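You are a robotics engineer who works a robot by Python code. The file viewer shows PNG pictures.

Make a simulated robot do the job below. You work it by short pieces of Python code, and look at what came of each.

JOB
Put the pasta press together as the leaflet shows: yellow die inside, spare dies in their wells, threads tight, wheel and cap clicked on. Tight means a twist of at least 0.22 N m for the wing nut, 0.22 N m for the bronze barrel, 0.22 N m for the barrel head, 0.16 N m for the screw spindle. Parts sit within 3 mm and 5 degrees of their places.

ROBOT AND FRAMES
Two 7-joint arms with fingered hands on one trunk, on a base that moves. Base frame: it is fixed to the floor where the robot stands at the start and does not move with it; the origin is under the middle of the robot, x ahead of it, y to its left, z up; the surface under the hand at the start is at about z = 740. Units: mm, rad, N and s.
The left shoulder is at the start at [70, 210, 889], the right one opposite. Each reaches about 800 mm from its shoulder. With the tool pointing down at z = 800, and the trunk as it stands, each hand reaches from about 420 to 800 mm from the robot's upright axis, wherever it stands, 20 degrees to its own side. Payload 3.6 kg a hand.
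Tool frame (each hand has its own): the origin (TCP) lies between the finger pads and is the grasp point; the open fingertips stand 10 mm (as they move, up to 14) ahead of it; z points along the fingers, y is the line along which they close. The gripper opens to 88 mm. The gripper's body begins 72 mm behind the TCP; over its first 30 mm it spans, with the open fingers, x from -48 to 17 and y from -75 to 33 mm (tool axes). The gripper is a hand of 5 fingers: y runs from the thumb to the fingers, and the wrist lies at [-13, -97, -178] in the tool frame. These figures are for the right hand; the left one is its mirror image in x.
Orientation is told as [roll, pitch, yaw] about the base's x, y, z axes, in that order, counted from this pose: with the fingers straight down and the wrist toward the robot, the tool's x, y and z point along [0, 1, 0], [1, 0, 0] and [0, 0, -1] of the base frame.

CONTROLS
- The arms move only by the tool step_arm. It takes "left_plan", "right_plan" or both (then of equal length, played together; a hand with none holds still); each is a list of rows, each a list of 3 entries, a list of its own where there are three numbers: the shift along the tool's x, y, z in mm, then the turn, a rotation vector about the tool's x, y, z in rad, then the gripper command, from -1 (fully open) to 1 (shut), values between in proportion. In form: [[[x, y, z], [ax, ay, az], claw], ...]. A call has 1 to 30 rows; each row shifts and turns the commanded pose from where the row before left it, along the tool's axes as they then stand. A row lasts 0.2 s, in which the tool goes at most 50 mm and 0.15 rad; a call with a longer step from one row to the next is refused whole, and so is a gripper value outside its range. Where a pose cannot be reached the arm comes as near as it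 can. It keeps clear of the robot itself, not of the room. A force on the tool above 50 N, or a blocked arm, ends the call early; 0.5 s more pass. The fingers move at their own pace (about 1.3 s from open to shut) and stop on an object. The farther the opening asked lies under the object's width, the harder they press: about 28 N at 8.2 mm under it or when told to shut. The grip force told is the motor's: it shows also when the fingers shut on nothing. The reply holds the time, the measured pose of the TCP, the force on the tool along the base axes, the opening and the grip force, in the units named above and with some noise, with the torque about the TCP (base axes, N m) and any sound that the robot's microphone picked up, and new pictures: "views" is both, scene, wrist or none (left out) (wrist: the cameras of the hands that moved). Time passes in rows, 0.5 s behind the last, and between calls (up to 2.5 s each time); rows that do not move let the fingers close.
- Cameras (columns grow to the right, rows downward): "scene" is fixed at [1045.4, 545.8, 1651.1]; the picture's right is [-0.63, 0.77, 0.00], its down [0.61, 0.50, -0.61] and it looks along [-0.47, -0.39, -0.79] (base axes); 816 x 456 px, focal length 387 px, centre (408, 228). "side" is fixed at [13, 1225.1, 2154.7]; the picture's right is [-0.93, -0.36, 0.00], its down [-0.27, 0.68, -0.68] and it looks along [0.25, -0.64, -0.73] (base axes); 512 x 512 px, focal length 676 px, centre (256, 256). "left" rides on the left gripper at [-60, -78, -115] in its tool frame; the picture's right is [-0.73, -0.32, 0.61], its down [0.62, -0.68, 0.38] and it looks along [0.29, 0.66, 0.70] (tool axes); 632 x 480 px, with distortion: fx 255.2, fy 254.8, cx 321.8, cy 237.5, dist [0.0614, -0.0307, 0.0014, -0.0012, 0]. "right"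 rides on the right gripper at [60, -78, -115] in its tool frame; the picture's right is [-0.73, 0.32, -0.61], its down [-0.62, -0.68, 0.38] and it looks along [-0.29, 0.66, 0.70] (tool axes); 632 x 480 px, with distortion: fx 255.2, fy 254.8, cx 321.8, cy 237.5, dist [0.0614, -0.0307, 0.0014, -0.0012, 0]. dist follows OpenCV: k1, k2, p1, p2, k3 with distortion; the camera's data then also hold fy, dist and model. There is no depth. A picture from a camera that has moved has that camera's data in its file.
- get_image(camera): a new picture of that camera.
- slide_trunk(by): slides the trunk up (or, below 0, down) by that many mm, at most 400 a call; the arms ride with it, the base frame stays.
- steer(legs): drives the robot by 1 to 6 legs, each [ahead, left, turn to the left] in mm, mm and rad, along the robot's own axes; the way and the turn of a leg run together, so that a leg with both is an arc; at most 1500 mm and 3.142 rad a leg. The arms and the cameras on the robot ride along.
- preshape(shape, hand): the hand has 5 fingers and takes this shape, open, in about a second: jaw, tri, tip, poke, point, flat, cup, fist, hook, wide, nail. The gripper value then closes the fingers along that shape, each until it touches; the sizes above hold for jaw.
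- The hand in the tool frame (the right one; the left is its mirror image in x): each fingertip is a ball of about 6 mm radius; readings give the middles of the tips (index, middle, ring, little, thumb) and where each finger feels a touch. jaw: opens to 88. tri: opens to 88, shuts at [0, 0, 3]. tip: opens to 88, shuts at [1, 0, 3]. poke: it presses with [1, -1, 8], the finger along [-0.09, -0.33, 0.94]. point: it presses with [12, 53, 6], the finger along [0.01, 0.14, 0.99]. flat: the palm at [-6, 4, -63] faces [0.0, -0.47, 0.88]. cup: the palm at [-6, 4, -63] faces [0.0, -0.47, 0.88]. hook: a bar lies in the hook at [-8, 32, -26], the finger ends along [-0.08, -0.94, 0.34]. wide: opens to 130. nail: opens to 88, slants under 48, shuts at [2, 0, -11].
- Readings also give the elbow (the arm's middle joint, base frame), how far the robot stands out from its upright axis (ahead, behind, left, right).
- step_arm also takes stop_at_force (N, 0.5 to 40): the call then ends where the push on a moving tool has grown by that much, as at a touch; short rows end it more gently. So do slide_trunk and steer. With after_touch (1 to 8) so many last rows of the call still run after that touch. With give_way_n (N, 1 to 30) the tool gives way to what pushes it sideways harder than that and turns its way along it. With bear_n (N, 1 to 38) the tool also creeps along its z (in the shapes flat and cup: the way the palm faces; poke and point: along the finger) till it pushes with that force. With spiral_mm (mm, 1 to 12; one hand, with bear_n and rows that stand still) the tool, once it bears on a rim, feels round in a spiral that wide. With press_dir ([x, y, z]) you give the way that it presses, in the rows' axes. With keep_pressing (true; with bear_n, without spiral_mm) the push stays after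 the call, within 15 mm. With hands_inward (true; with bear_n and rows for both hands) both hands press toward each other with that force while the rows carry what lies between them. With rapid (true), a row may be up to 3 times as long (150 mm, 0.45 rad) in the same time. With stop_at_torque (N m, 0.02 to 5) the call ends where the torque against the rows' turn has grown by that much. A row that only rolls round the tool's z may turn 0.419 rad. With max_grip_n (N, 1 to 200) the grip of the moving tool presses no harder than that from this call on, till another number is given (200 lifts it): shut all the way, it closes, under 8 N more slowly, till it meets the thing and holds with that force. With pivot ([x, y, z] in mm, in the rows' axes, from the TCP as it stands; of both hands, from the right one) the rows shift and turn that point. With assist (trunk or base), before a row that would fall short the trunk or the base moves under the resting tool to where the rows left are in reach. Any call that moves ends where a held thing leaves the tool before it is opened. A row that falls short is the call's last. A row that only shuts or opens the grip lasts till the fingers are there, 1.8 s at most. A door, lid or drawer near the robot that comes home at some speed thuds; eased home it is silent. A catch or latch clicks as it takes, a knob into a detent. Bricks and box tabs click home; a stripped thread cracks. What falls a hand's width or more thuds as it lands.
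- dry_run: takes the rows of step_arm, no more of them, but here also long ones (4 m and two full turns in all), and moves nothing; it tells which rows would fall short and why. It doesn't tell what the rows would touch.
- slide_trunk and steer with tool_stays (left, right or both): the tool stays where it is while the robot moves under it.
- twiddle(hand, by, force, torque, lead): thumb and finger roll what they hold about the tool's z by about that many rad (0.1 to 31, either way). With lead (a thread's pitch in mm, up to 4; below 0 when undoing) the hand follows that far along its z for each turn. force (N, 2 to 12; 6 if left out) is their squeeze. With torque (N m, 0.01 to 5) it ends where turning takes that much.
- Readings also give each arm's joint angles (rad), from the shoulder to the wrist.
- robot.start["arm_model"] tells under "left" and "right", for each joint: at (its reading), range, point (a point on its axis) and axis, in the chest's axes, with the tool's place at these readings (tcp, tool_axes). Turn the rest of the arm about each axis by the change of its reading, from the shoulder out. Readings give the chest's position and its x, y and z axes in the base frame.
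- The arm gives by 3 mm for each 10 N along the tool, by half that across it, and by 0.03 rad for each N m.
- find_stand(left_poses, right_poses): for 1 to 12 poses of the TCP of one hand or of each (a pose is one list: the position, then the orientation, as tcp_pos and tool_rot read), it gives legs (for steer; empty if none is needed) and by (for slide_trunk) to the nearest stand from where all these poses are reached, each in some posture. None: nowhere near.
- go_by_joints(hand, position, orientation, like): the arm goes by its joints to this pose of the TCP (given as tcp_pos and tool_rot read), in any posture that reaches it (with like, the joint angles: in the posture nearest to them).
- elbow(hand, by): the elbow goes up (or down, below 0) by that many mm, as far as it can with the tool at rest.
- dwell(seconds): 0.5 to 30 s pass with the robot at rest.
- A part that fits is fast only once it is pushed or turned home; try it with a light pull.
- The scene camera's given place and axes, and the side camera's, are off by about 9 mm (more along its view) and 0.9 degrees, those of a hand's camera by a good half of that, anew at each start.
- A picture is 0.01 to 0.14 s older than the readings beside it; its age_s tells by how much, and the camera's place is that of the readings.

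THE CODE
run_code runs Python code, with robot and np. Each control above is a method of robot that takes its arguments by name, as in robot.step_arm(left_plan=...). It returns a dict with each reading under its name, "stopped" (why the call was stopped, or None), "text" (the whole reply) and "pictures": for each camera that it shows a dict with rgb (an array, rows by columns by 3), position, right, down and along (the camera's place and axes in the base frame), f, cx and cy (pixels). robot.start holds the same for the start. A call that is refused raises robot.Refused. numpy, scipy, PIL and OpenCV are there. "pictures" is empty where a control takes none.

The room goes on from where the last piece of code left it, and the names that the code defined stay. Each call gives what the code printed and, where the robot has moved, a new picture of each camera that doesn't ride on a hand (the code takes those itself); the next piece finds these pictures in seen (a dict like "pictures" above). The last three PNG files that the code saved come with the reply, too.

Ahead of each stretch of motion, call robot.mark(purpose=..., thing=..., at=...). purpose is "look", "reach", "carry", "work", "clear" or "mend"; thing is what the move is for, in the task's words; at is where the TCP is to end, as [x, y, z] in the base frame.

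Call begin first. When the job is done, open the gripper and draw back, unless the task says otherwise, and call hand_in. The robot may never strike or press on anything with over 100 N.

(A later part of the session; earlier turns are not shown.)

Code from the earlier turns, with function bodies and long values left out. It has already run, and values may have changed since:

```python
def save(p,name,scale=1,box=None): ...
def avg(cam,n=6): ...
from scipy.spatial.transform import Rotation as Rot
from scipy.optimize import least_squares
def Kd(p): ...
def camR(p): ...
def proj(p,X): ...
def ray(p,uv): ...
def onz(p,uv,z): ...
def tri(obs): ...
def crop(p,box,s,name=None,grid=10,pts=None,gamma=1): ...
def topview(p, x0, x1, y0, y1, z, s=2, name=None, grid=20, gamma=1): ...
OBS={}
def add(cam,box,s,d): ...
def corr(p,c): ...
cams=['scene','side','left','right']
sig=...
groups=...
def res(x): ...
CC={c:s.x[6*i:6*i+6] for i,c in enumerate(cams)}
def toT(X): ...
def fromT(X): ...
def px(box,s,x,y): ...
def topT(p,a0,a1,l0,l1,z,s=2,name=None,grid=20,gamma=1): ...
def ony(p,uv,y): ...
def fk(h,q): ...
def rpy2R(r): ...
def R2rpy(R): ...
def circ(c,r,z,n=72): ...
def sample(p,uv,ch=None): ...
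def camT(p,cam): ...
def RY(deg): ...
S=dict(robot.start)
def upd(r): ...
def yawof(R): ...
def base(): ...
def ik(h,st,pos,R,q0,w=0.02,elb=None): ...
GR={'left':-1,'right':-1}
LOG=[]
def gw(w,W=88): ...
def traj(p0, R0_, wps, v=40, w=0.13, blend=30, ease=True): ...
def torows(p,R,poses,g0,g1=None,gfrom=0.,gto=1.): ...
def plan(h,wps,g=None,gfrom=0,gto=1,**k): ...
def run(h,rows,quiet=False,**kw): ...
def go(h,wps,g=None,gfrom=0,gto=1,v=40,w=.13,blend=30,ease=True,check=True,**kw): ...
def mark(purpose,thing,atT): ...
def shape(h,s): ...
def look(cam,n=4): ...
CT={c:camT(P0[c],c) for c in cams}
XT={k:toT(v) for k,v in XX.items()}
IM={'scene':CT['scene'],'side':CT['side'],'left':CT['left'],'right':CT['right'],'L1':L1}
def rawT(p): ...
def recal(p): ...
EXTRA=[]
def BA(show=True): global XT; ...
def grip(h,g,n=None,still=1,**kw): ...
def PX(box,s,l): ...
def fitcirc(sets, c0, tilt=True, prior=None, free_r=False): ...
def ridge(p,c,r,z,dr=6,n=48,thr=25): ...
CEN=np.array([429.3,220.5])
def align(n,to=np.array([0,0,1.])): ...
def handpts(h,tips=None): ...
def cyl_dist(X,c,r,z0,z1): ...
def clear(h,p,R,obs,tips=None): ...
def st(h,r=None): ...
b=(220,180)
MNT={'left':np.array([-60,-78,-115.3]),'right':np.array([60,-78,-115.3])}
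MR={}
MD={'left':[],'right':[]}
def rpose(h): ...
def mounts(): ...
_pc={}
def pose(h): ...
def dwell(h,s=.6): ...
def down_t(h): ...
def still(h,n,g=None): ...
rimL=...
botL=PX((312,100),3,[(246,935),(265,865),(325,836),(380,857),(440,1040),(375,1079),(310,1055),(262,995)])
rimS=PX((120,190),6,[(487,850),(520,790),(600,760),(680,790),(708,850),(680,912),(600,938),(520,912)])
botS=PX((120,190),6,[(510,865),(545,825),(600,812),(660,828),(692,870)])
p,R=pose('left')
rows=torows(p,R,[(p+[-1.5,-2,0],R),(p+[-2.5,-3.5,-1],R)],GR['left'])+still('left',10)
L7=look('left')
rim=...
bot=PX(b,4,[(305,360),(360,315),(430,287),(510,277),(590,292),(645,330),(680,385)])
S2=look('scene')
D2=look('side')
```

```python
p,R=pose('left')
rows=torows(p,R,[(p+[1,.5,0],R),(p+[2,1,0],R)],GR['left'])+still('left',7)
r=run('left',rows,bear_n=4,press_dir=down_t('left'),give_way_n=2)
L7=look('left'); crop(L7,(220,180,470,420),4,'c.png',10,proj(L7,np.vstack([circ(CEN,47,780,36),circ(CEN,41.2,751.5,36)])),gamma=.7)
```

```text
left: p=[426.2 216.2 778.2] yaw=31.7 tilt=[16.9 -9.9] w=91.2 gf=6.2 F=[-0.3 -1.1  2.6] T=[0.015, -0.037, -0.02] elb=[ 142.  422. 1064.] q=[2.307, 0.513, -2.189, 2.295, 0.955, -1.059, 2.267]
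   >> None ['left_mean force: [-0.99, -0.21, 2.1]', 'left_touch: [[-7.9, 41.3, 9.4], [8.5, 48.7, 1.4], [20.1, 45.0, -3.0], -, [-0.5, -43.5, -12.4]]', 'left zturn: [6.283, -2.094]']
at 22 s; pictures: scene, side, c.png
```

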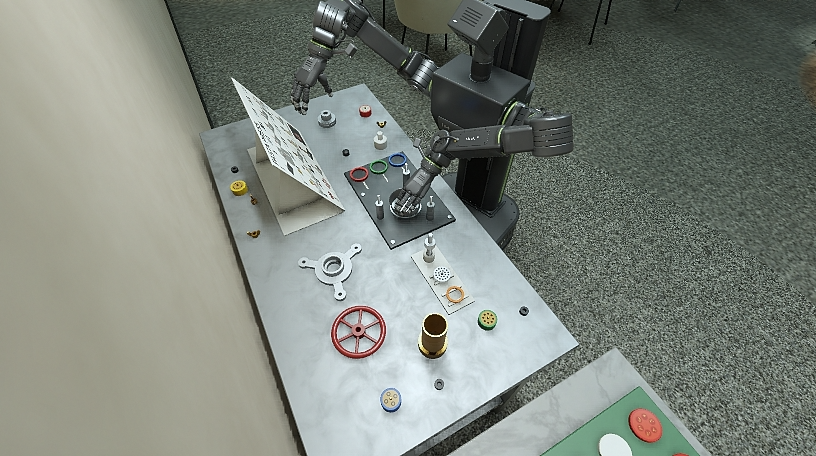

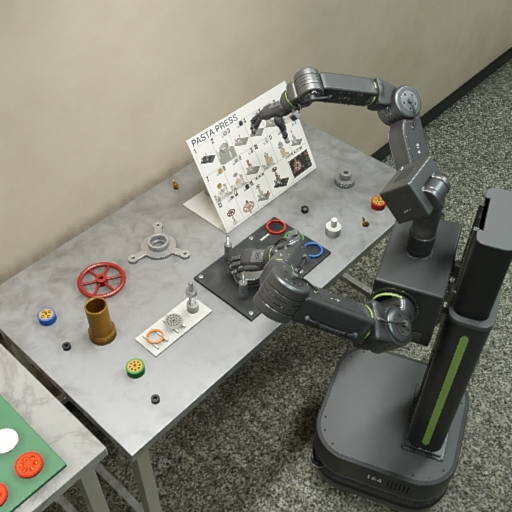

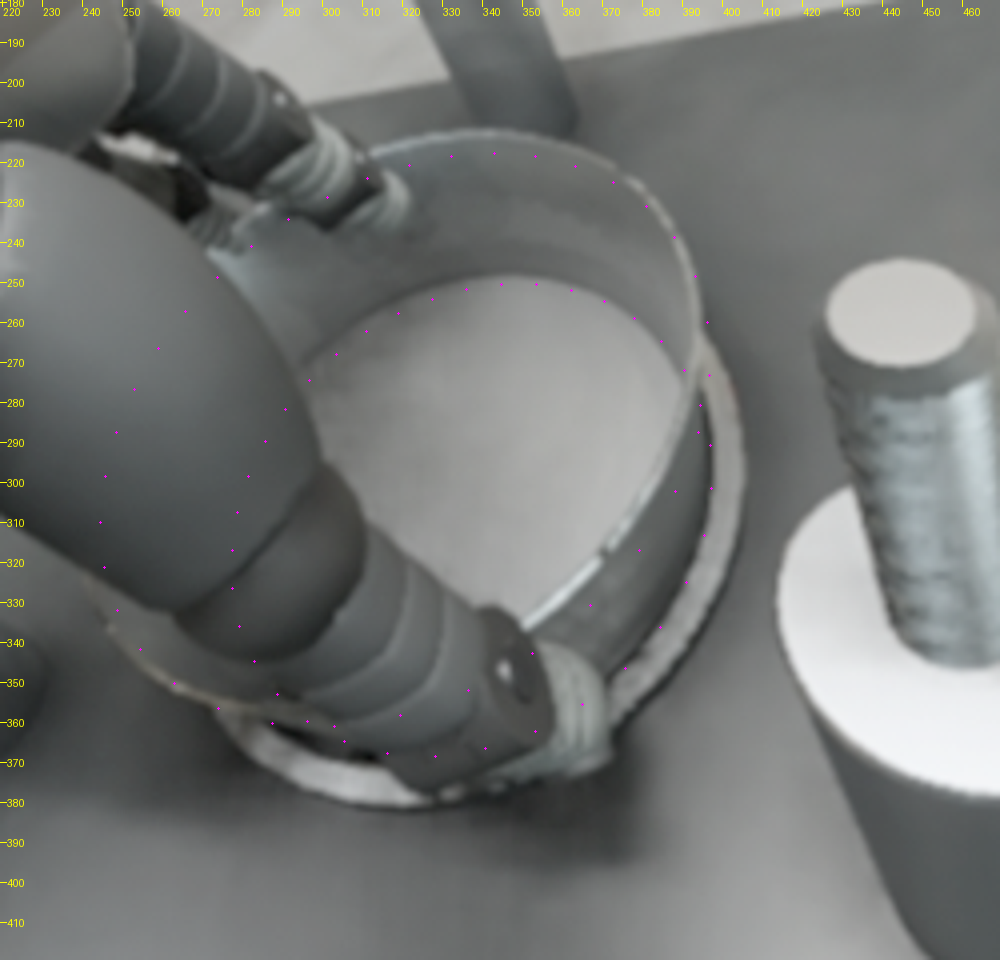

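```python
p,R=pose('left')
mark('clear','catch dish',[420,240,900])
g=GR['left']
rows=torows(p,R,[(p+[0,0,2],R),(p+[0,0,6],R),(p+[0,0,14],R)],gw(94,130),gw(110,130))
rows+=torows(p+[0,0,14],R,traj(p+[0,0,14],R,[(p+[0,0,70],R),([420,240,900],30)],v=30),gw(110,130))
r=run('left',rows)
L8=look('left'); crop(L8,(280,200,500,420),5,'c.png',10,proj(L8,np.vstack([circ(CEN,47,780,36),circ(CEN,41.2,751.5,36)])),gamma=.7)
S2=look('scene'); D2=look('side')
crop(S2,(380,180,435,225),16,'a.png',5,proj(S2,np.vstack([circ(CEN,47,780,36)])),gamma=.7); crop(D2,(222,250,277,295),16,'b.png',5,proj(D2,circ(CEN,47,780,36)),gamma=.7)
```

```text
left: p=[420.7 239.8 899.7] yaw=30.0 tilt=[ 0.2 -0.2] w=105.2 gf=0.0 F=[0.4 0.5 0.5] T=[0.034, 0.024, 0.01] elb=[ 108.  390. 1118.] q=[2.545, 0.463, -2.07, 1.929, 1.726, -1.234, 1.484]
   >> None ['left zturn: [2.094, -1.047]']
at 25 s; pictures: scene, side, c.png, a.png, b.png
```

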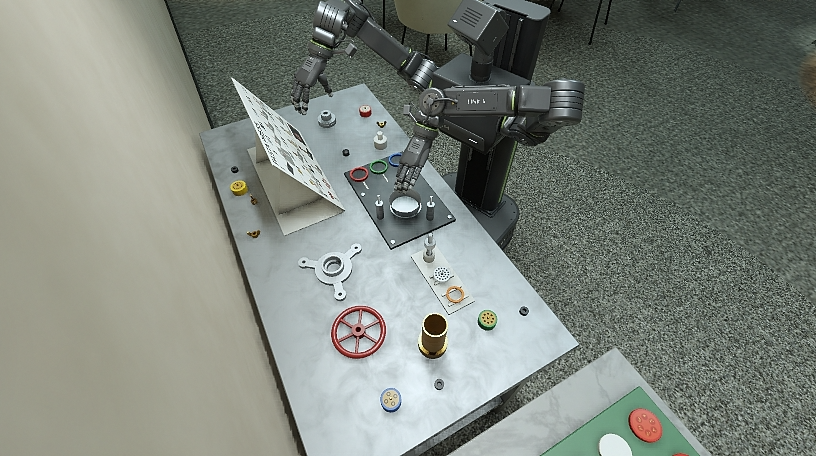

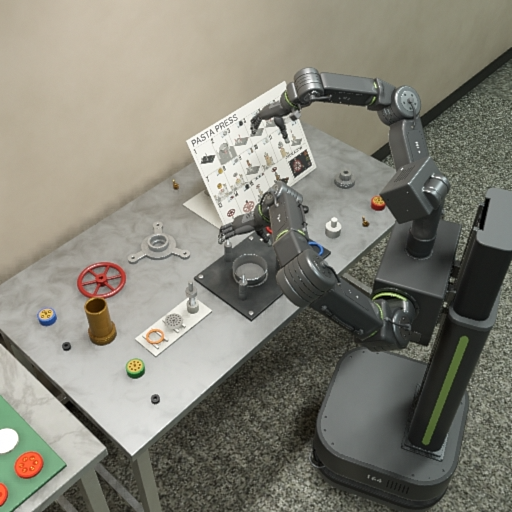

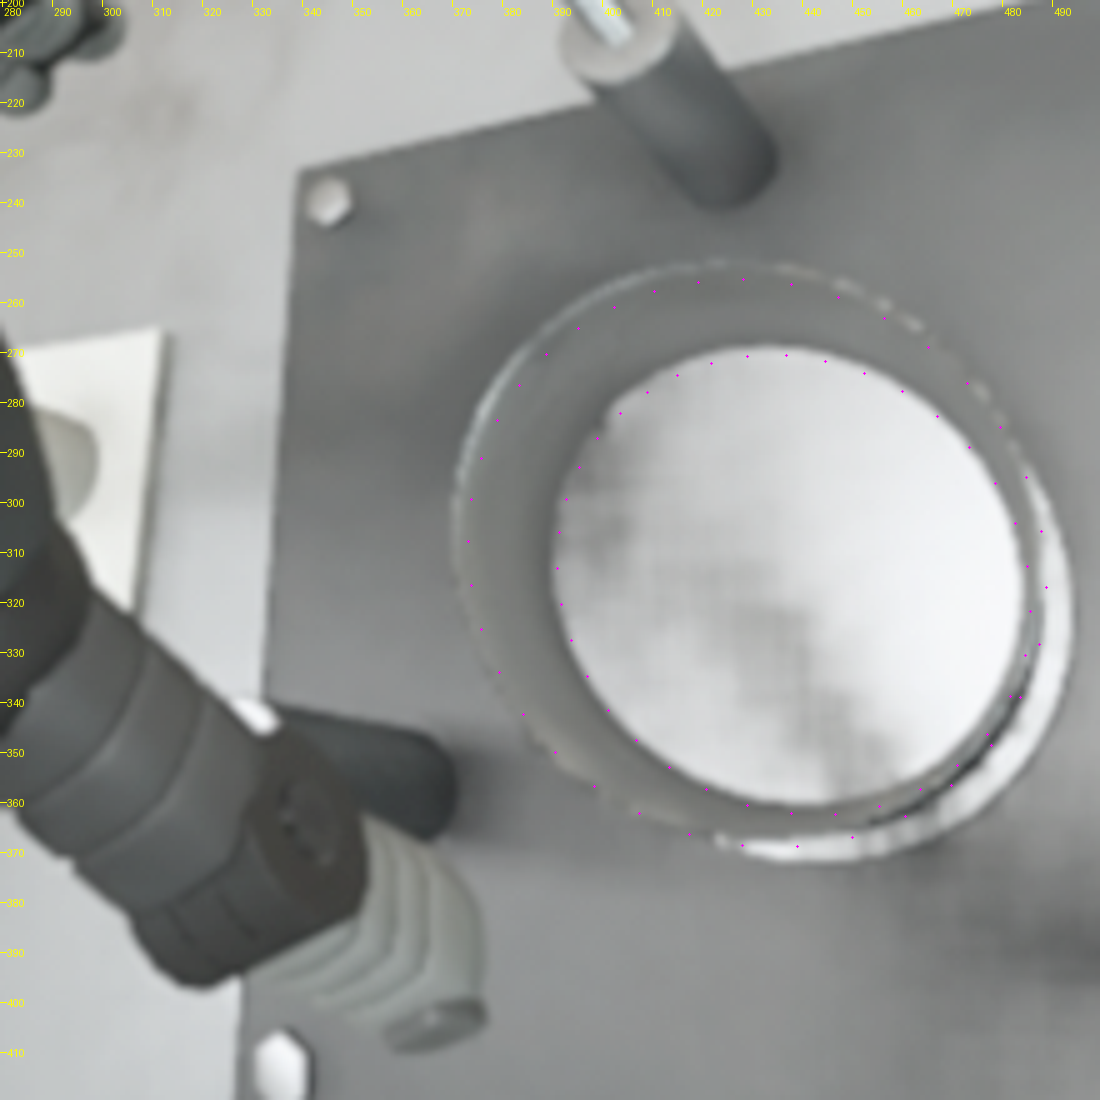

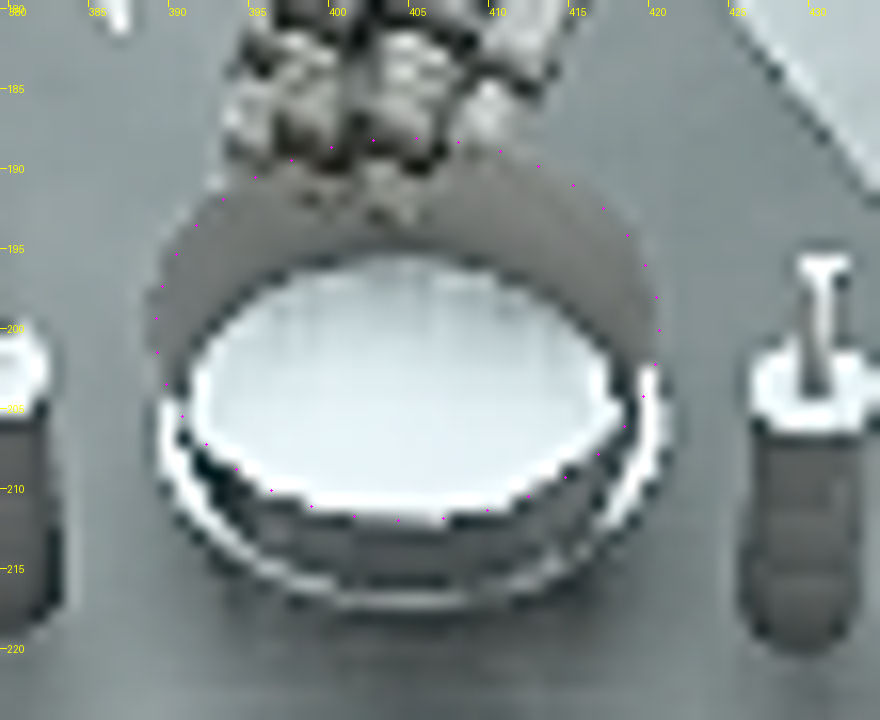

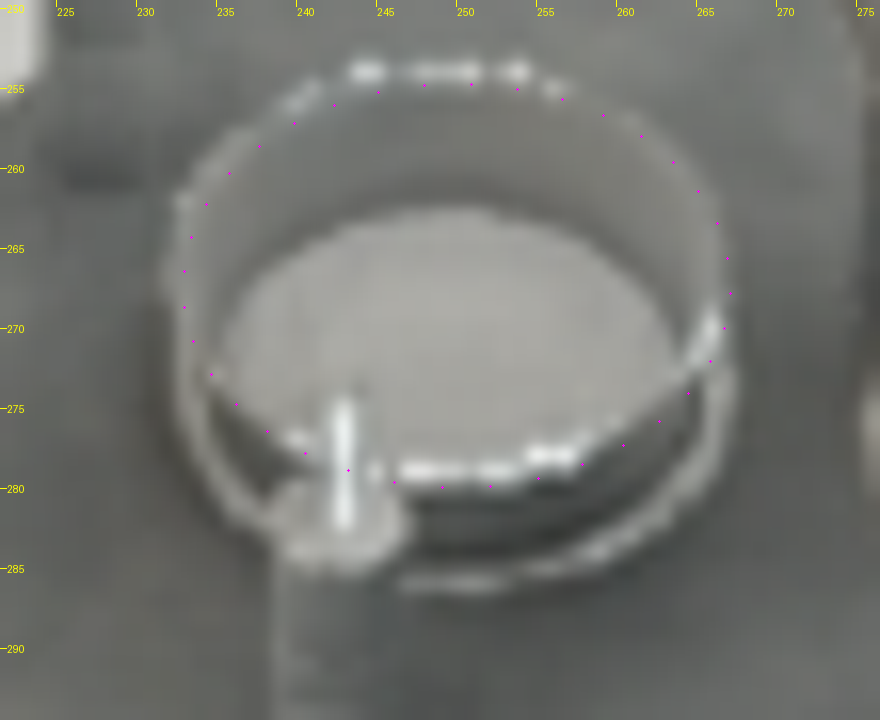

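```python
IM['L8']=L8
add('L8',(280,200),5,dict(bFL=(329,201),cFL=(299,172),bNL=(281,1068),kFR=(163,329)))
BA(False)
rim8=PX((280,200),5,[(457,500),(487,405),(555,322),(650,272),(730,262),(845,284),(915,325),(980,390),(1025,470),(720,838),(640,815),(565,770),(500,685)])
bot8=PX((280,200),5,[(552,560),(565,475),(620,395),(690,357),(770,345),(870,365),(960,430),(1010,520),(1022,600),(1000,690),(940,762),(860,797),(790,803),(690,780),(610,715),(565,635)])
rimD=PX((222,250),16,[(183,200),(230,140),(305,95),(370,70),(450,66),(515,68),(555,90),(680,175),(712,325),(620,420),(550,455),(420,468),(300,438),(210,372)])
botD=PX((222,250),16,[(228,330),(280,260),(360,222),(450,206),(540,220),(620,265),(668,335)])
print('now'); fitcirc([(L8,rim8,46.7,0),(D2,rimD,46.7,0)],[*CEN,780],tilt=True,free_r=True)
fitcirc([(L8,bot8,41,0),(D2,botD,41,0)],[*CEN,750],tilt=True,free_r=True)
print('before');fitcirc([(IM['left'],rimL,46.7,0),(IM['side'],rimS,46.7,0)],[342,430,770],tilt=False,free_r=True)
fitcirc([(IM['left'],botL,41,0),(IM['side'],botS,41,0)],[342,430,740],tilt=False,free_r=True)
print({k:XT[k].round(1) for k in ['cFL','cNL','TNL','LL','tF','tL','tR']})
```

```text
scene [-6.6   4.32 -7.09] [-0.92 -0.54 -0.84]
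side [-1.31 -3.88  8.67] [ 0.44  0.34 -0.15]
left [1.01 1.97 2.49] [-0.66  0.08 -0.6 ]
right [ 5.6  -0.6  -6.42] [-0.11  0.21 -0.41]
 own left [ 0.01  0.07 -0.26] [-0.02 -0.   -0.01]
 own right [ 0.07 -0.02 -0.05] [-0.    0.01 -0.01]
 own L1 [-0.22 -0.66 -0.07] [ 0.05  0.   -0.01]
 own L2 [0.16 0.42 0.51] [-0.03 -0.01  0.  ]
 own L8 [ 0.07  0.05 -0.02] [-0.01  0.01 -0.  ]
now
centre [430.87 221.05 783.9 ] tilt deg [0.4 0. ] dr [0.79 0.65] rms 0.69
centre [430.57 221.25 753.57] tilt deg [-1.  2.] dr [ 0.51 -0.57] rms 0.31
before
centre [342.58 428.11 770.05] tilt deg [-0. -0.] dr [0.63 0.05] rms 0.76
centre [342.49 428.19 741.98] tilt deg [-0. -0.] dr [0.26 0.03] rms 0.48
{'cFL': array([536.7, 335.1, 749. ]), 'cNL': array([319.9, 333.6, 749. ]), 'TNL': array([259.2, 793.2, 738.8]), 'LL': array([596.8, 142.6, 744.2]), 'tF': array([514.4, 221.2, 845.7]), 'tL': array([386.4, 294.5, 845.6]), 'tR': array([387. , 146.8, 845.6])}
at 25 s; pictures: none, as the robot has not moved
```

```python
mark('reach','rubber spacer',[325.7,662.7,751])
shape('left','tri')
r=go('left',[([350,450,905],38),([326,650,860],45),([325.7,662.7,800],45)],g=gw(46),blend=60)
print(S['left_fingertips'])
L9=look('left'); crop(L9,(200,160,480,440),4,'a.png',10,proj(L9,circ([325.7,662.7],11,751.3,24)))
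```

```text
left: p=[420.5 239.8 899.8] yaw=30.0 tilt=[ 0.2 -0.2] w=81.4 gf=0.2 F=[-0.4 -0.4  0.3] T=[0.015, -0.037, 0.01] elb=[ 108.  390. 1118.] q=[2.546, 0.463, -2.07, 1.93, 1.724, -1.234, 1.485]
[[-7.8, 49.5, 2.5], [7.1, 50.8, 4.0], [21.1, -5.3, -41.9], [30.3, -7.9, -47.8], [-1.1, -50.2, 1.7]]
left: p=[325.1 662.6 798.8] yaw=44.8 tilt=[-0.  -0.1] w=46.7 gf=0.0 F=[-0.6  0.4  0.1] T=[-0.017, 0.015, 0.01] elb=[-32. 523. 945.] q=[2.318, 1.295, -2.21, 1.548, 1.368, -1.138, 0.675]
   >> None ['left zturn: [1.222, -0.873]']
[[-6.3, 28.0, 3.4], [8.5, 29.7, 3.1], [22.0, -6.0, -45.8], [30.0, -7.3, -51.9], [0.6, -30.4, 3.3]]
at 30 s; pictures: scene, side, a.png
```

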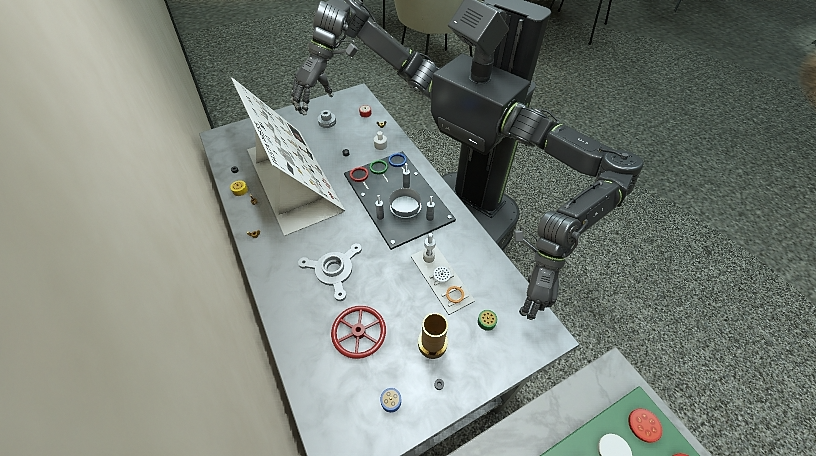

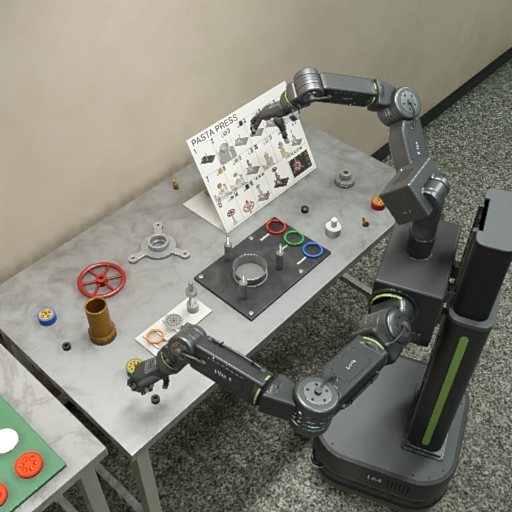

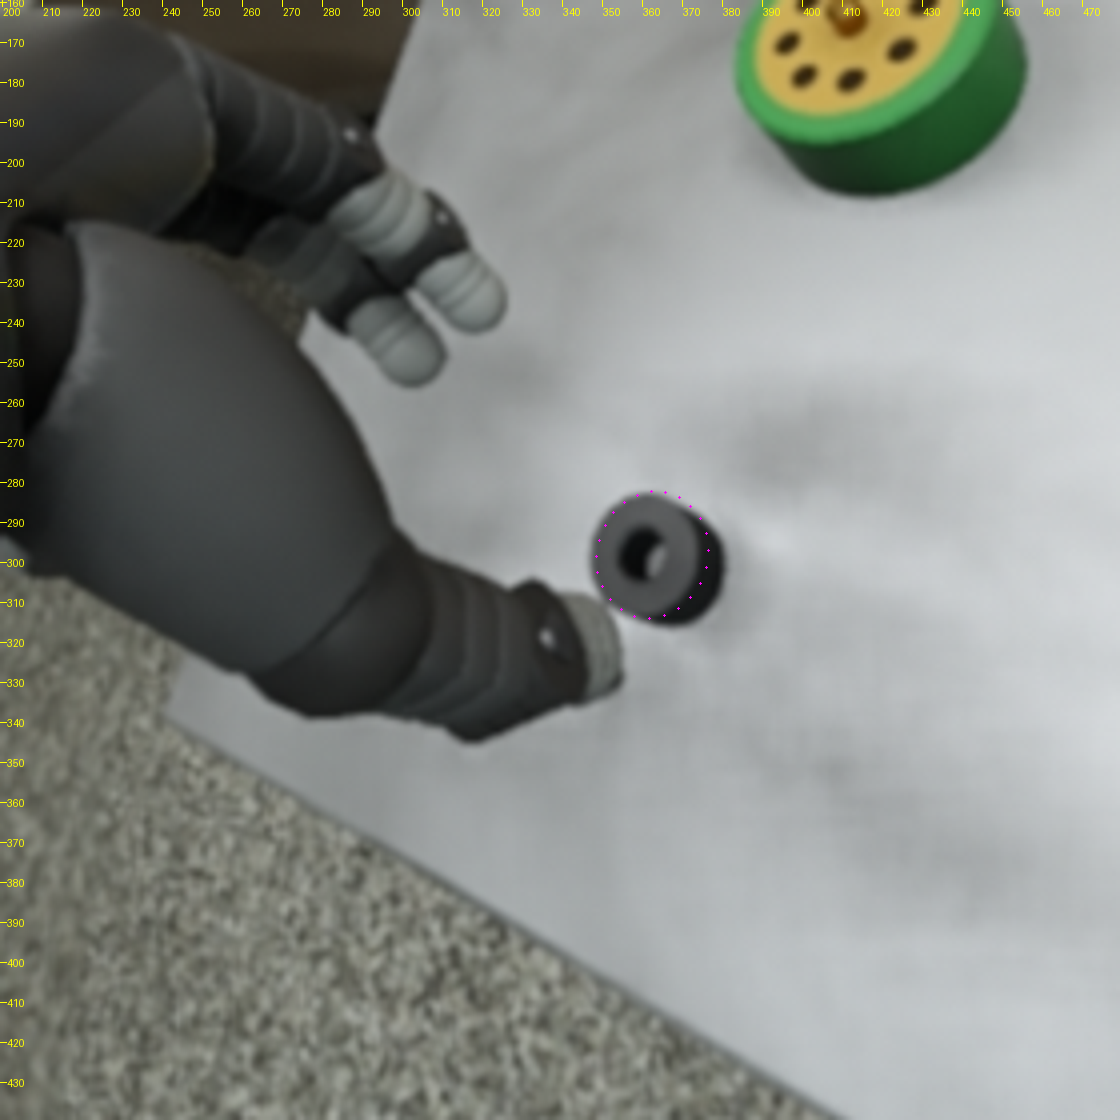

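```python
IM['L9']=L9
add('L9',(200,160),4,dict(sp1=(643,553),TNL=(160,716)))
BA(False); print(XT['sp1'],XT['TNL'])
p,R=pose('left')
tips=np.array([[-7,29.3,3.2],[7.7,29.5,3.4],[0,-30,3]])
uv=proj(L9,tips@R.T+p); print(uv)
crop(L9,(270,200,390,340),8,'a.png',10,np.vstack([uv,proj(L9,circ(XT['sp1'],10.8,XT['sp1'][2],24)),proj(L9,circ(XT['sp1'],4.6,XT['sp1'][2],12)),proj(L9,circ(XT['sp1'],10.8,739.5,24))]))
```

```text
scene [-5.76  4.6  -8.14] [-0.92 -0.51 -0.86]
side [-1.1  -3.79  5.83] [ 0.41  0.35 -0.16]
left [0.79 3.2  2.36] [-0.68  0.05 -0.57]
right [ 4.75 -0.36 -7.13] [-0.11  0.18 -0.39]
 own left [-0.02 -0.   -0.45] [-0.01 -0.01  0.  ]
 own right [ 0.07 -0.01 -0.05] [-0.01  0.01 -0.01]
 own L1 [-0.41 -0.53 -0.01] [ 0.05 -0.01 -0.01]
 own L2 [0.14 0.45 0.6 ] [-0.03 -0.01  0.  ]
 own L8 [ 0.05  0.04 -0.02] [-0.01  0.01 -0.  ]
 own L9 [0.18 0.05 0.01] [-0.    0.02 -0.01]
[324.07 663.98 750.93] [257.76 794.56 738.93]
[[317.93 237.81]
 [301.97 251.2 ]
 [343.77 327.87]]
at 30 s; pictures: a.png
```

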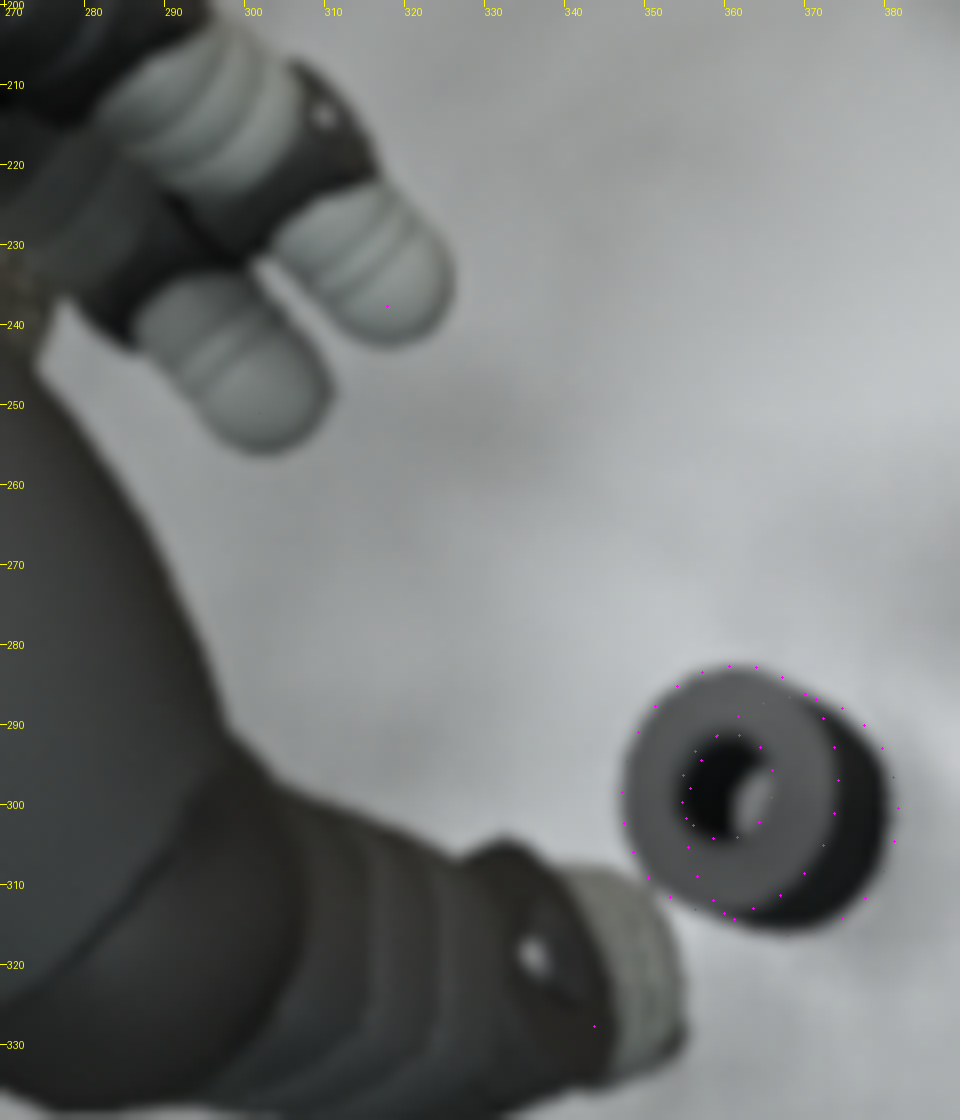

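```python
TOOLOBS=[('left',np.array([317.5,234.3]),np.array([-7,29.3,3.2]),1.0),('left',np.array([302.3,247.7]),np.array([7.7,29.5,3.4]),1.0)]
def toolcam(h,c=None):
    q={k:CT[h][k] for k in('f','cx','cy','fy','dist')}; q['position']=MNT[h]; q['right'],q['down'],q['along']=MR[h].T
    return corr(q,CC[h] if c is None else c)
sig['left']=sig['right']=[3.5,3.5,4,.007,.007,.007]
def BA(show=True):
    global XT
    names=[k for k in OBS if len(OBS[k])>1]; ims=[k for k in IM if IM[k]['cam'] in('left','right')]
    X0=np.array([XT[k] if k in XT else tri([(IM[c],uv) for c,uv in OBS[k].items()])[0] for k in names])
    RAW={k:rawT(IM[k]) for k in IM}; n0=24+6*len(ims)
    per={k:[n for n in names if k in OBS[n]] for k in IM}; idx={n:i for i,n in enumerate(names)}
    UV={k:np.array([OBS[n][k] for n in per[k]]) for k in IM}
    def res(x):
        X=x[n0:].reshape(-1,3); r=[]
        for k in IM:
            if not per[k]: continue
            ci=cams.index(IM[k]['cam']); c=x[6*ci:6*ci+6]
            if k in ims: j=ims.index(k); c=c+x[24+6*j:30+6*j]
            sg=.4 if k in cams else .8
            r.append(((proj(corr(RAW[k],c),X[[idx[n] for n in per[k]]])-UV[k])/sg).ravel())
        for i,c in enumerate(cams): r.append(x[6*i:6*i+6]/sig[c])
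        r.append((x[24:n0].reshape(-1,6)/[.5,.5,.5,.0015,.0015,.0015]).ravel())
        for g in groups:
            z=np.array([X[idx[k]][2] for k in g if k in idx]); r.append((z-z.mean())/.4)
        r.append([(X[idx['TNL']][2]-740)/3])
        for k,ax,val,sg in EXTRA: r.append([(X[idx[k]][ax]-val)/sg])
        for h,uv,Xt,sg in TOOLOBS:
            ci=cams.index(h); r.append((proj(toolcam(h,x[6*ci:6*ci+6]),Xt)[0]-uv)/sg)
        return np.concatenate(r)
    x0=np.r_[np.concatenate([CC[c] for c in cams]),np.concatenate([IM[k].get('own',np.zeros(6)) for k in ims]),X0.ravel()]
    s=least_squares(res,x0,loss='soft_l1',f_scale=1.5,x_scale=np.r_[np.tile([1,1,1,.002,.002,.002],4+len(ims)),np.ones(X0.size)],max_nfev=25)
    for i,c in enumerate(cams): CC[c]=s.x[6*i:6*i+6]; print(c,CC[c][:3],np.degrees(CC[c][3:]))
    for j,k in enumerate(ims): IM[k]['own']=s.x[24+6*j:30+6*j]
    print('own',{k:IM[k]['own'][:3].round(1).tolist() for k in ims})
    print('tool',[(proj(toolcam(h),Xt)[0]-uv).round(1).tolist() for h,uv,Xt,sg in TOOLOBS])
    for p in list(IM.values())+LOG: recal(p)
    XT=dict(zip(names,s.x[n0:].reshape(-1,3)))
    if show:
        for k in (names if show is True else show):
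            e=max(np.abs(proj(IM[c],XT[k])[0]-uv).max() for c,uv in OBS[k].items()); print(k,XT[k].round(1),round(e,1),end=' | ')
        print()
BA(['sp1','TNL','tF','tL','tR','cNL'])
```

```text
scene [-3.75  4.82 -6.37] [-0.89 -0.51 -0.87]
side [-0.31 -2.32  5.93] [ 0.41  0.38 -0.18]
left [0.98 5.47 2.15] [-0.69  0.09 -0.59]
right [ 3.22  0.5  -7.9 ] [-0.14  0.15 -0.41]
own {'left': [0.1, -0.0, -0.5], 'right': [0.1, 0.0, -0.1], 'L1': [-0.4, -0.5, -0.0], 'L2': [0.1, 0.4, 0.6], 'L8': [0.0, 0.0, -0.0], 'L9': [0.1, 0.0, 0.0]}
tool [[0.4, 0.1], [-0.3, 0.2]]
sp1 [322.  663.8 749.9] 0.4 | TNL [255.7 794.4 737.8] 0.5 | tF [511.2 221.9 844.4] 1.4 | tL [383.  295.2 844.4] 0.4 | tR [383.7 147.4 844.4] 0.2 | cNL [316.4 334.3 747.7] 0.7 |
at 30 s; pictures: none, as the robot has not moved
```

```python
c=XT['sp1'][:2]
r=go('left',[([*c,775],45),([*c,753],45)],g=gw(38),v=20,blend=8)
r=go('left',[([*c,744],45)],v=2,ease=False,stop_at_force=2.5)
print(S['left_fingertips'])
p=look('left'); crop(p,(270,200,390,340),6,'a.png',10)
```

```text
left: p=[323.1 661.  754.4] yaw=44.9 tilt=[-0.  -0.1] w=38.8 gf=0.2 F=[0.3 0.1 0. ] T=[-0.004, 0.009, -0.01] elb=[-40. 527. 928.] q=[2.115, 1.349, -2.094, 1.592, 1.276, -1.065, 0.726]
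   >> None ['left zturn: [1.396, -1.047]']
left: p=[321.7 662.9 748.6] yaw=44.9 tilt=[-0.  -0.1] w=38.5 gf=0.0 F=[0.1 0.3 1. ] T=[-0.002, -0.022, 0.01] elb=[-35. 528. 926.] q=[2.105, 1.351, -2.091, 1.588, 1.272, -1.056, 0.726]
   >> stopped in row 5 (left hand): the force on the tool changed by as much as was asked; the commanded pose now lies on the row's line, as far along as the tool got ['left_touch: [-, -, -, -, [-3.0, -28.7, 10.3]]', 'left zturn: [1.396, -1.047]', "stopped in row 5 (left hand): the force on the tool changed by as much as was asked; the commanded pose now lies on the row's line, as far along as the tool got"]
[[-7.2, 24.9, 3.4], [8.5, 24.9, 3.4], [20.8, -6.3, -47.1], [30.0, -7.3, -51.9], [0.0, -25.7, 2.7]]
at 33 s; pictures: scene, side, a.png
```

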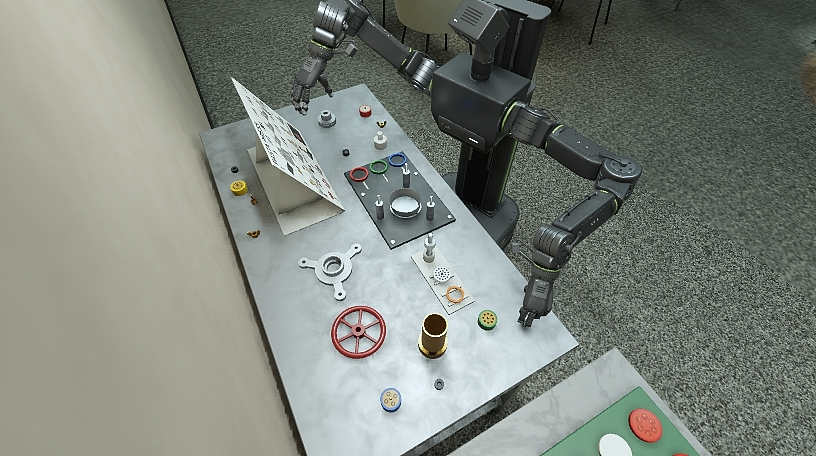

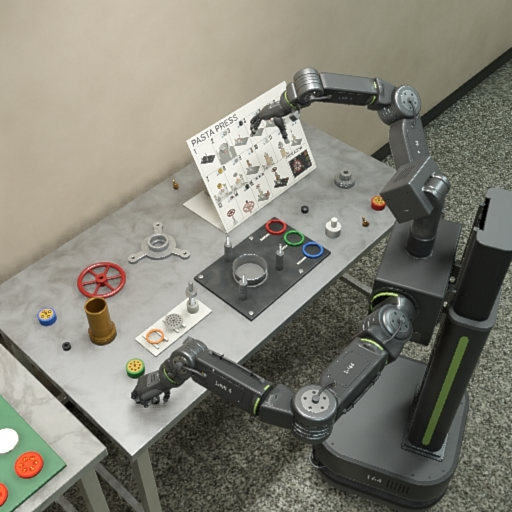

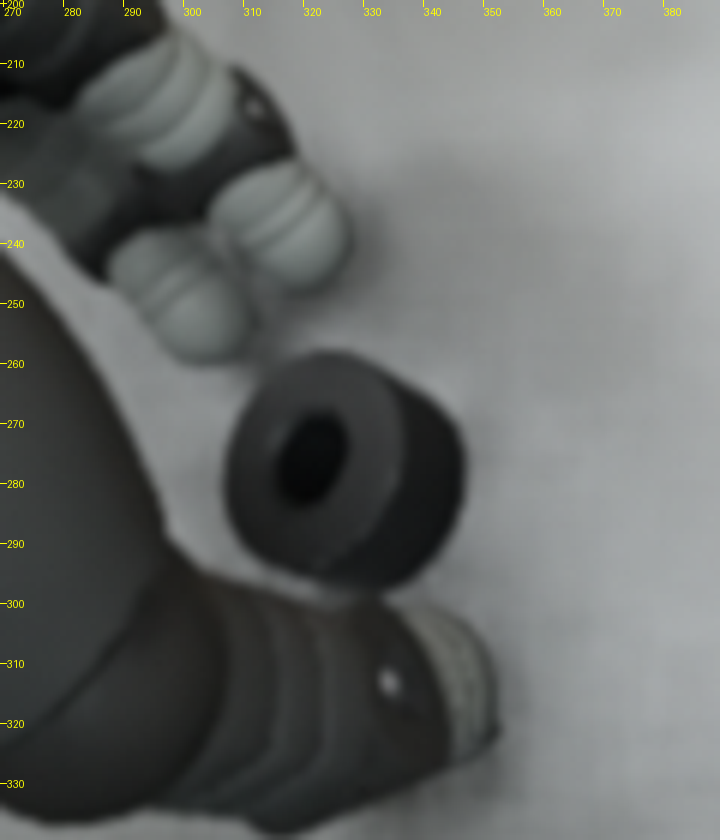

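```python
print('right cam',pose('right')[0],rpose('right')[0],toT(robot.start['right_tcp_pos']),rawT(CT['right'])['position']-pose('right')[1]@MNT['right'])
ZT=738.3
p,R=pose('left')
r=run('left',torows(p,R,[(p+[0,0,1.0],R)],gw(34))+still('left',2,gw(12)),max_grip_n=10)
print(S['left_fingertips'])
print('right cam',pose('right')[0],rpose('right')[0])
PL=XT['tL'][:2]
if 15<S['left_gripper_width']<26:
    mark('carry','rubber spacer',[*PL,826])
    r=go('left',[([*p[:2],830],45),([330,480,885],30),([*PL,885],15),([*PL,868],15)],blend=45)
    print(S['left_fingertips'])
print('right cam',pose('right')[0],rpose('right')[0])
L10=look('left'); crop(L10,(270,200,430,360),7,'a.png',10,proj(L10,circ(PL,4,844.4,12)),gamma=.7)
```

```text
right cam [ 568.57  -13.73 1022.35] [ 567.56  -14.04 1023.2 ] [ 568.31  -14.28 1022.9 ] [ 568.26  -13.75 1022.15]
left: p=[321.3 663.6 751.3] yaw=45.0 tilt=[ 0.1 -0.2] w=23.9 gf=10.0 F=[-0.2  0.2  0.3] T=[-0.011, 0.028, 0.01] elb=[-35. 528. 926.] q=[2.105, 1.351, -2.091, 1.588, 1.272, -1.058, 0.726]
   >> stopped in row 3 (left hand): the held thing left the tool; the commanded pose is now the measured one ['left_mean force: [0.3, -0.04, 0.16]', 'left_touch: [[-5.1, 13.1, 2.9], [6.4, 11.9, 1.6], -, -, [-1.0, -7.3, 0.5]]', 'left zturn: [1.396, -1.047]', 'stopped in row 3 (left hand): the held thing left the tool; the commanded pose is now the measured one']
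[[-7.1, 16.0, 3.7], [7.9, 15.3, 2.2], [21.0, -6.0, -51.4], [30.1, -6.3, -55.7], [-1.2, -11.6, 1.1]]
right cam [ 568.42  -13.79 1022.47] [ 567.47  -14.07 1023.4 ]
left: p=[382.1 294.7 866.7] yaw=15.0 tilt=[-0.  -0.2] w=19.9 gf=10.2 F=[-0.   0.1  0. ] T=[0.002, 0.022, 0.0] elb=[  59.  472. 1058.] q=[2.436, 0.817, -2.023, 2.138, 1.566, -1.18, 1.196]
   >> None ['left_touch: [[-5.1, 12.9, 2.7], [5.6, 12.2, 2.6], -, -, [-1.3, -7.7, 0.8]]', 'left zturn: [1.92, -1.396]']
[[-6.7, 16.0, 3.0], [7.0, 15.2, 3.3], [20.8, -4.1, -55.5], [31.9, -4.9, -58.4], [-1.2, -11.6, 1.1]]
right cam [ 569.65  -13.51 1023.03] [ 568.31  -13.74 1023.1 ]
at 38 s; pictures: scene, side, a.png
```

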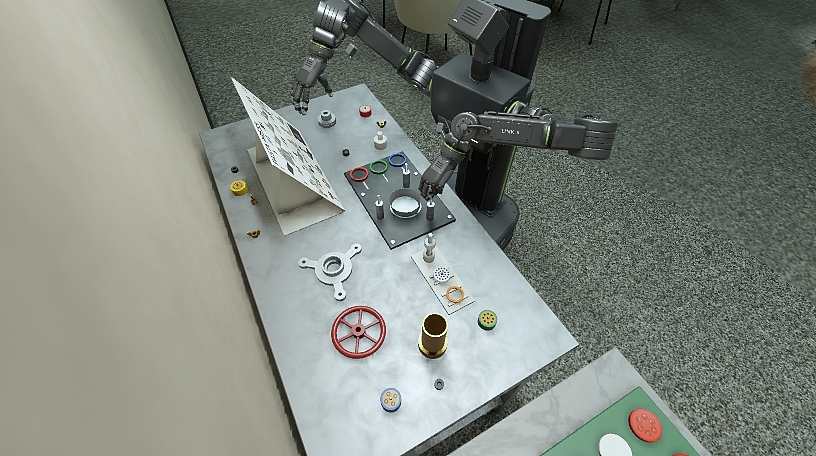

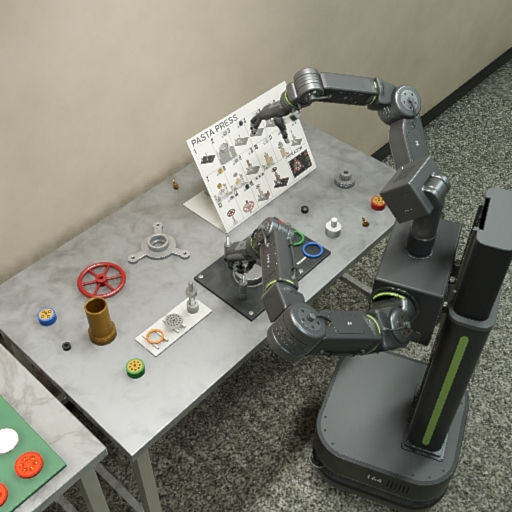

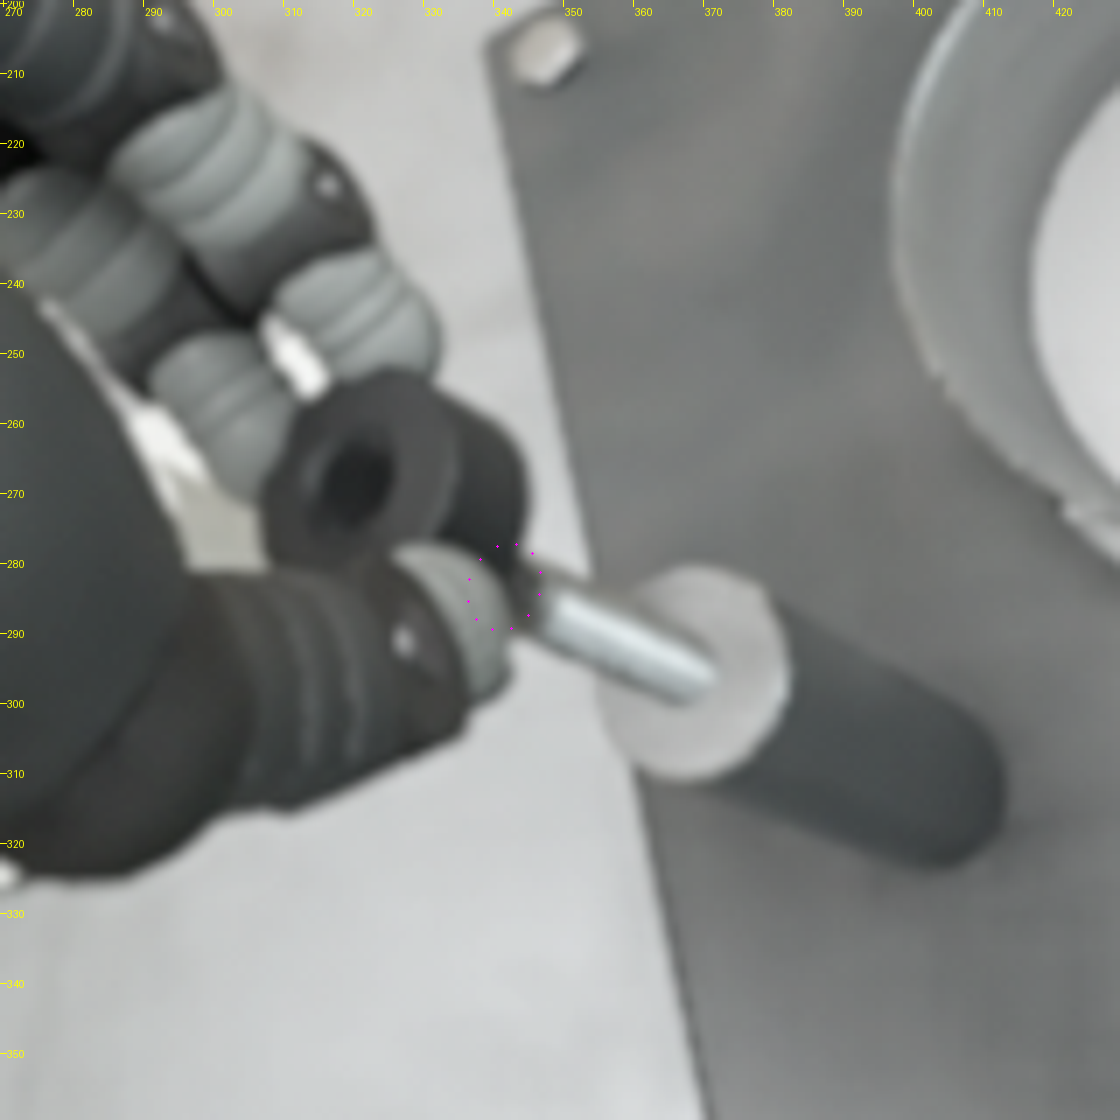

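```python
def pose(h):
    key=(h,S['t'])
    if key not in _pc:
        p=robot.get_image(camera=h)['pictures'][h]
        raw={k:toT(p[k]) for k in ['position','right','down','along']}
        MD[h].append((raw,rpose(h)))
        R=camR(raw)@MR[h].T; p1=raw['position']-R@MNT[h]; p2,R2=rpose(h)
        _pc[key]=(.5*(p1+p2),Rot.from_matrix(np.array([R,R2])).mean().as_matrix())
    return _pc[key]
print(mounts())
def camtcp(p):
    raw=rawT(p); h=p['cam']; R=camR(raw)@MR[h].T; return raw['position']-R@MNT[h],R
b=(270,200)
top=PX(b,7,[(262,510),(280,445),(330,392),(385,369),(440,393),(459,450),(440,520)])
bot=PX(b,7,[(505,430),(527,490),(520,545)])
fl=PX(b,7,[(640,585),(700,566),(760,592),(789,660),(770,735),(690,780),(630,760),(598,700)])
pc,Rc=camtcp(L10)
c,n=fitcirc([(L10,top,10.8,0),(L10,bot,10.8,-11.7)],[*pc[:2],pc[2]-.5],prior=.5,tilt=False); print('in tool',(c-pc)@Rc)
c_,n_=fitcirc([(L10,top,10.8,0),(L10,bot,10.8,-11.7)],[*pc[:2],pc[2]-.5],prior=.5,tilt=True)
cf,_=fitcirc([(L10,fl,12,0)],[*PL,812.5],prior=.1,tilt=False,free_r=True)
print(cf-c)
```

```text
(array([ -60.  ,  -78.19, -115.14]), array([0.8 , 0.81, 0.86]))
centre [386.39 296.21 865.23] tilt deg [0. 0.] dr [0. 0.] rms 0.55
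in tool [0.46 4.22 1.45]
centre [386.53 295.88 865.69] tilt deg [5.5 1.1] dr [0. 0.] rms 0.47
centre [382.03 293.52 812.5 ] tilt deg [-0. -0.] dr [-1.] rms 0.07
[ -4.36  -2.69 -52.73]
at 38 s; pictures: none, as the robot has not moved
```

```python
def rel(h,steps,g=None,**kw):
    p,R=pose(h); poses=[(p+np.array(s,float),R) for s in steps]
    return run(h,torows(p,R,poses,GR[h],g),**kw)
d=np.array([-4.0,-2.3])
r=rel('left',[[*(d*.6),-1],[*d,-3],[*d,-6]]+[[*d,-z] for z in (8,10,12,14,17,21,26,31,36,39,41,43,45)],stop_at_force=3)
p=look('left'); crop(p,(270,200,430,360),5,'a.png',10,gamma=.7)
```

```text
left: p=[378.8 293.7 826.6] yaw=15.0 tilt=[ 0.1 -0.1] w=17.8 gf=9.6 F=[0.3 0.6 0.9] T=[0.031, -0.052, -0.02] elb=[  67.  477. 1047.] q=[2.386, 0.826, -2.08, 2.22, 1.442, -1.127, 1.297]
   >> stopped in row 16 (left hand): the force on the tool changed by as much as was asked; the commanded pose now lies on the row's line, as far along as the tool got ['left_touch: [[-5.1, 13.0, 3.7], [5.9, 11.4, 3.3], -, -, [-2.1, -7.8, 1.8]]', 'left zturn: [2.094, -1.571]', "stopped in row 16 (left hand): the force on the tool changed by as much as was asked; the commanded pose now lies on the row's line, as far along as the tool got"]
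at 42 s; pictures: scene, side, a.png
```

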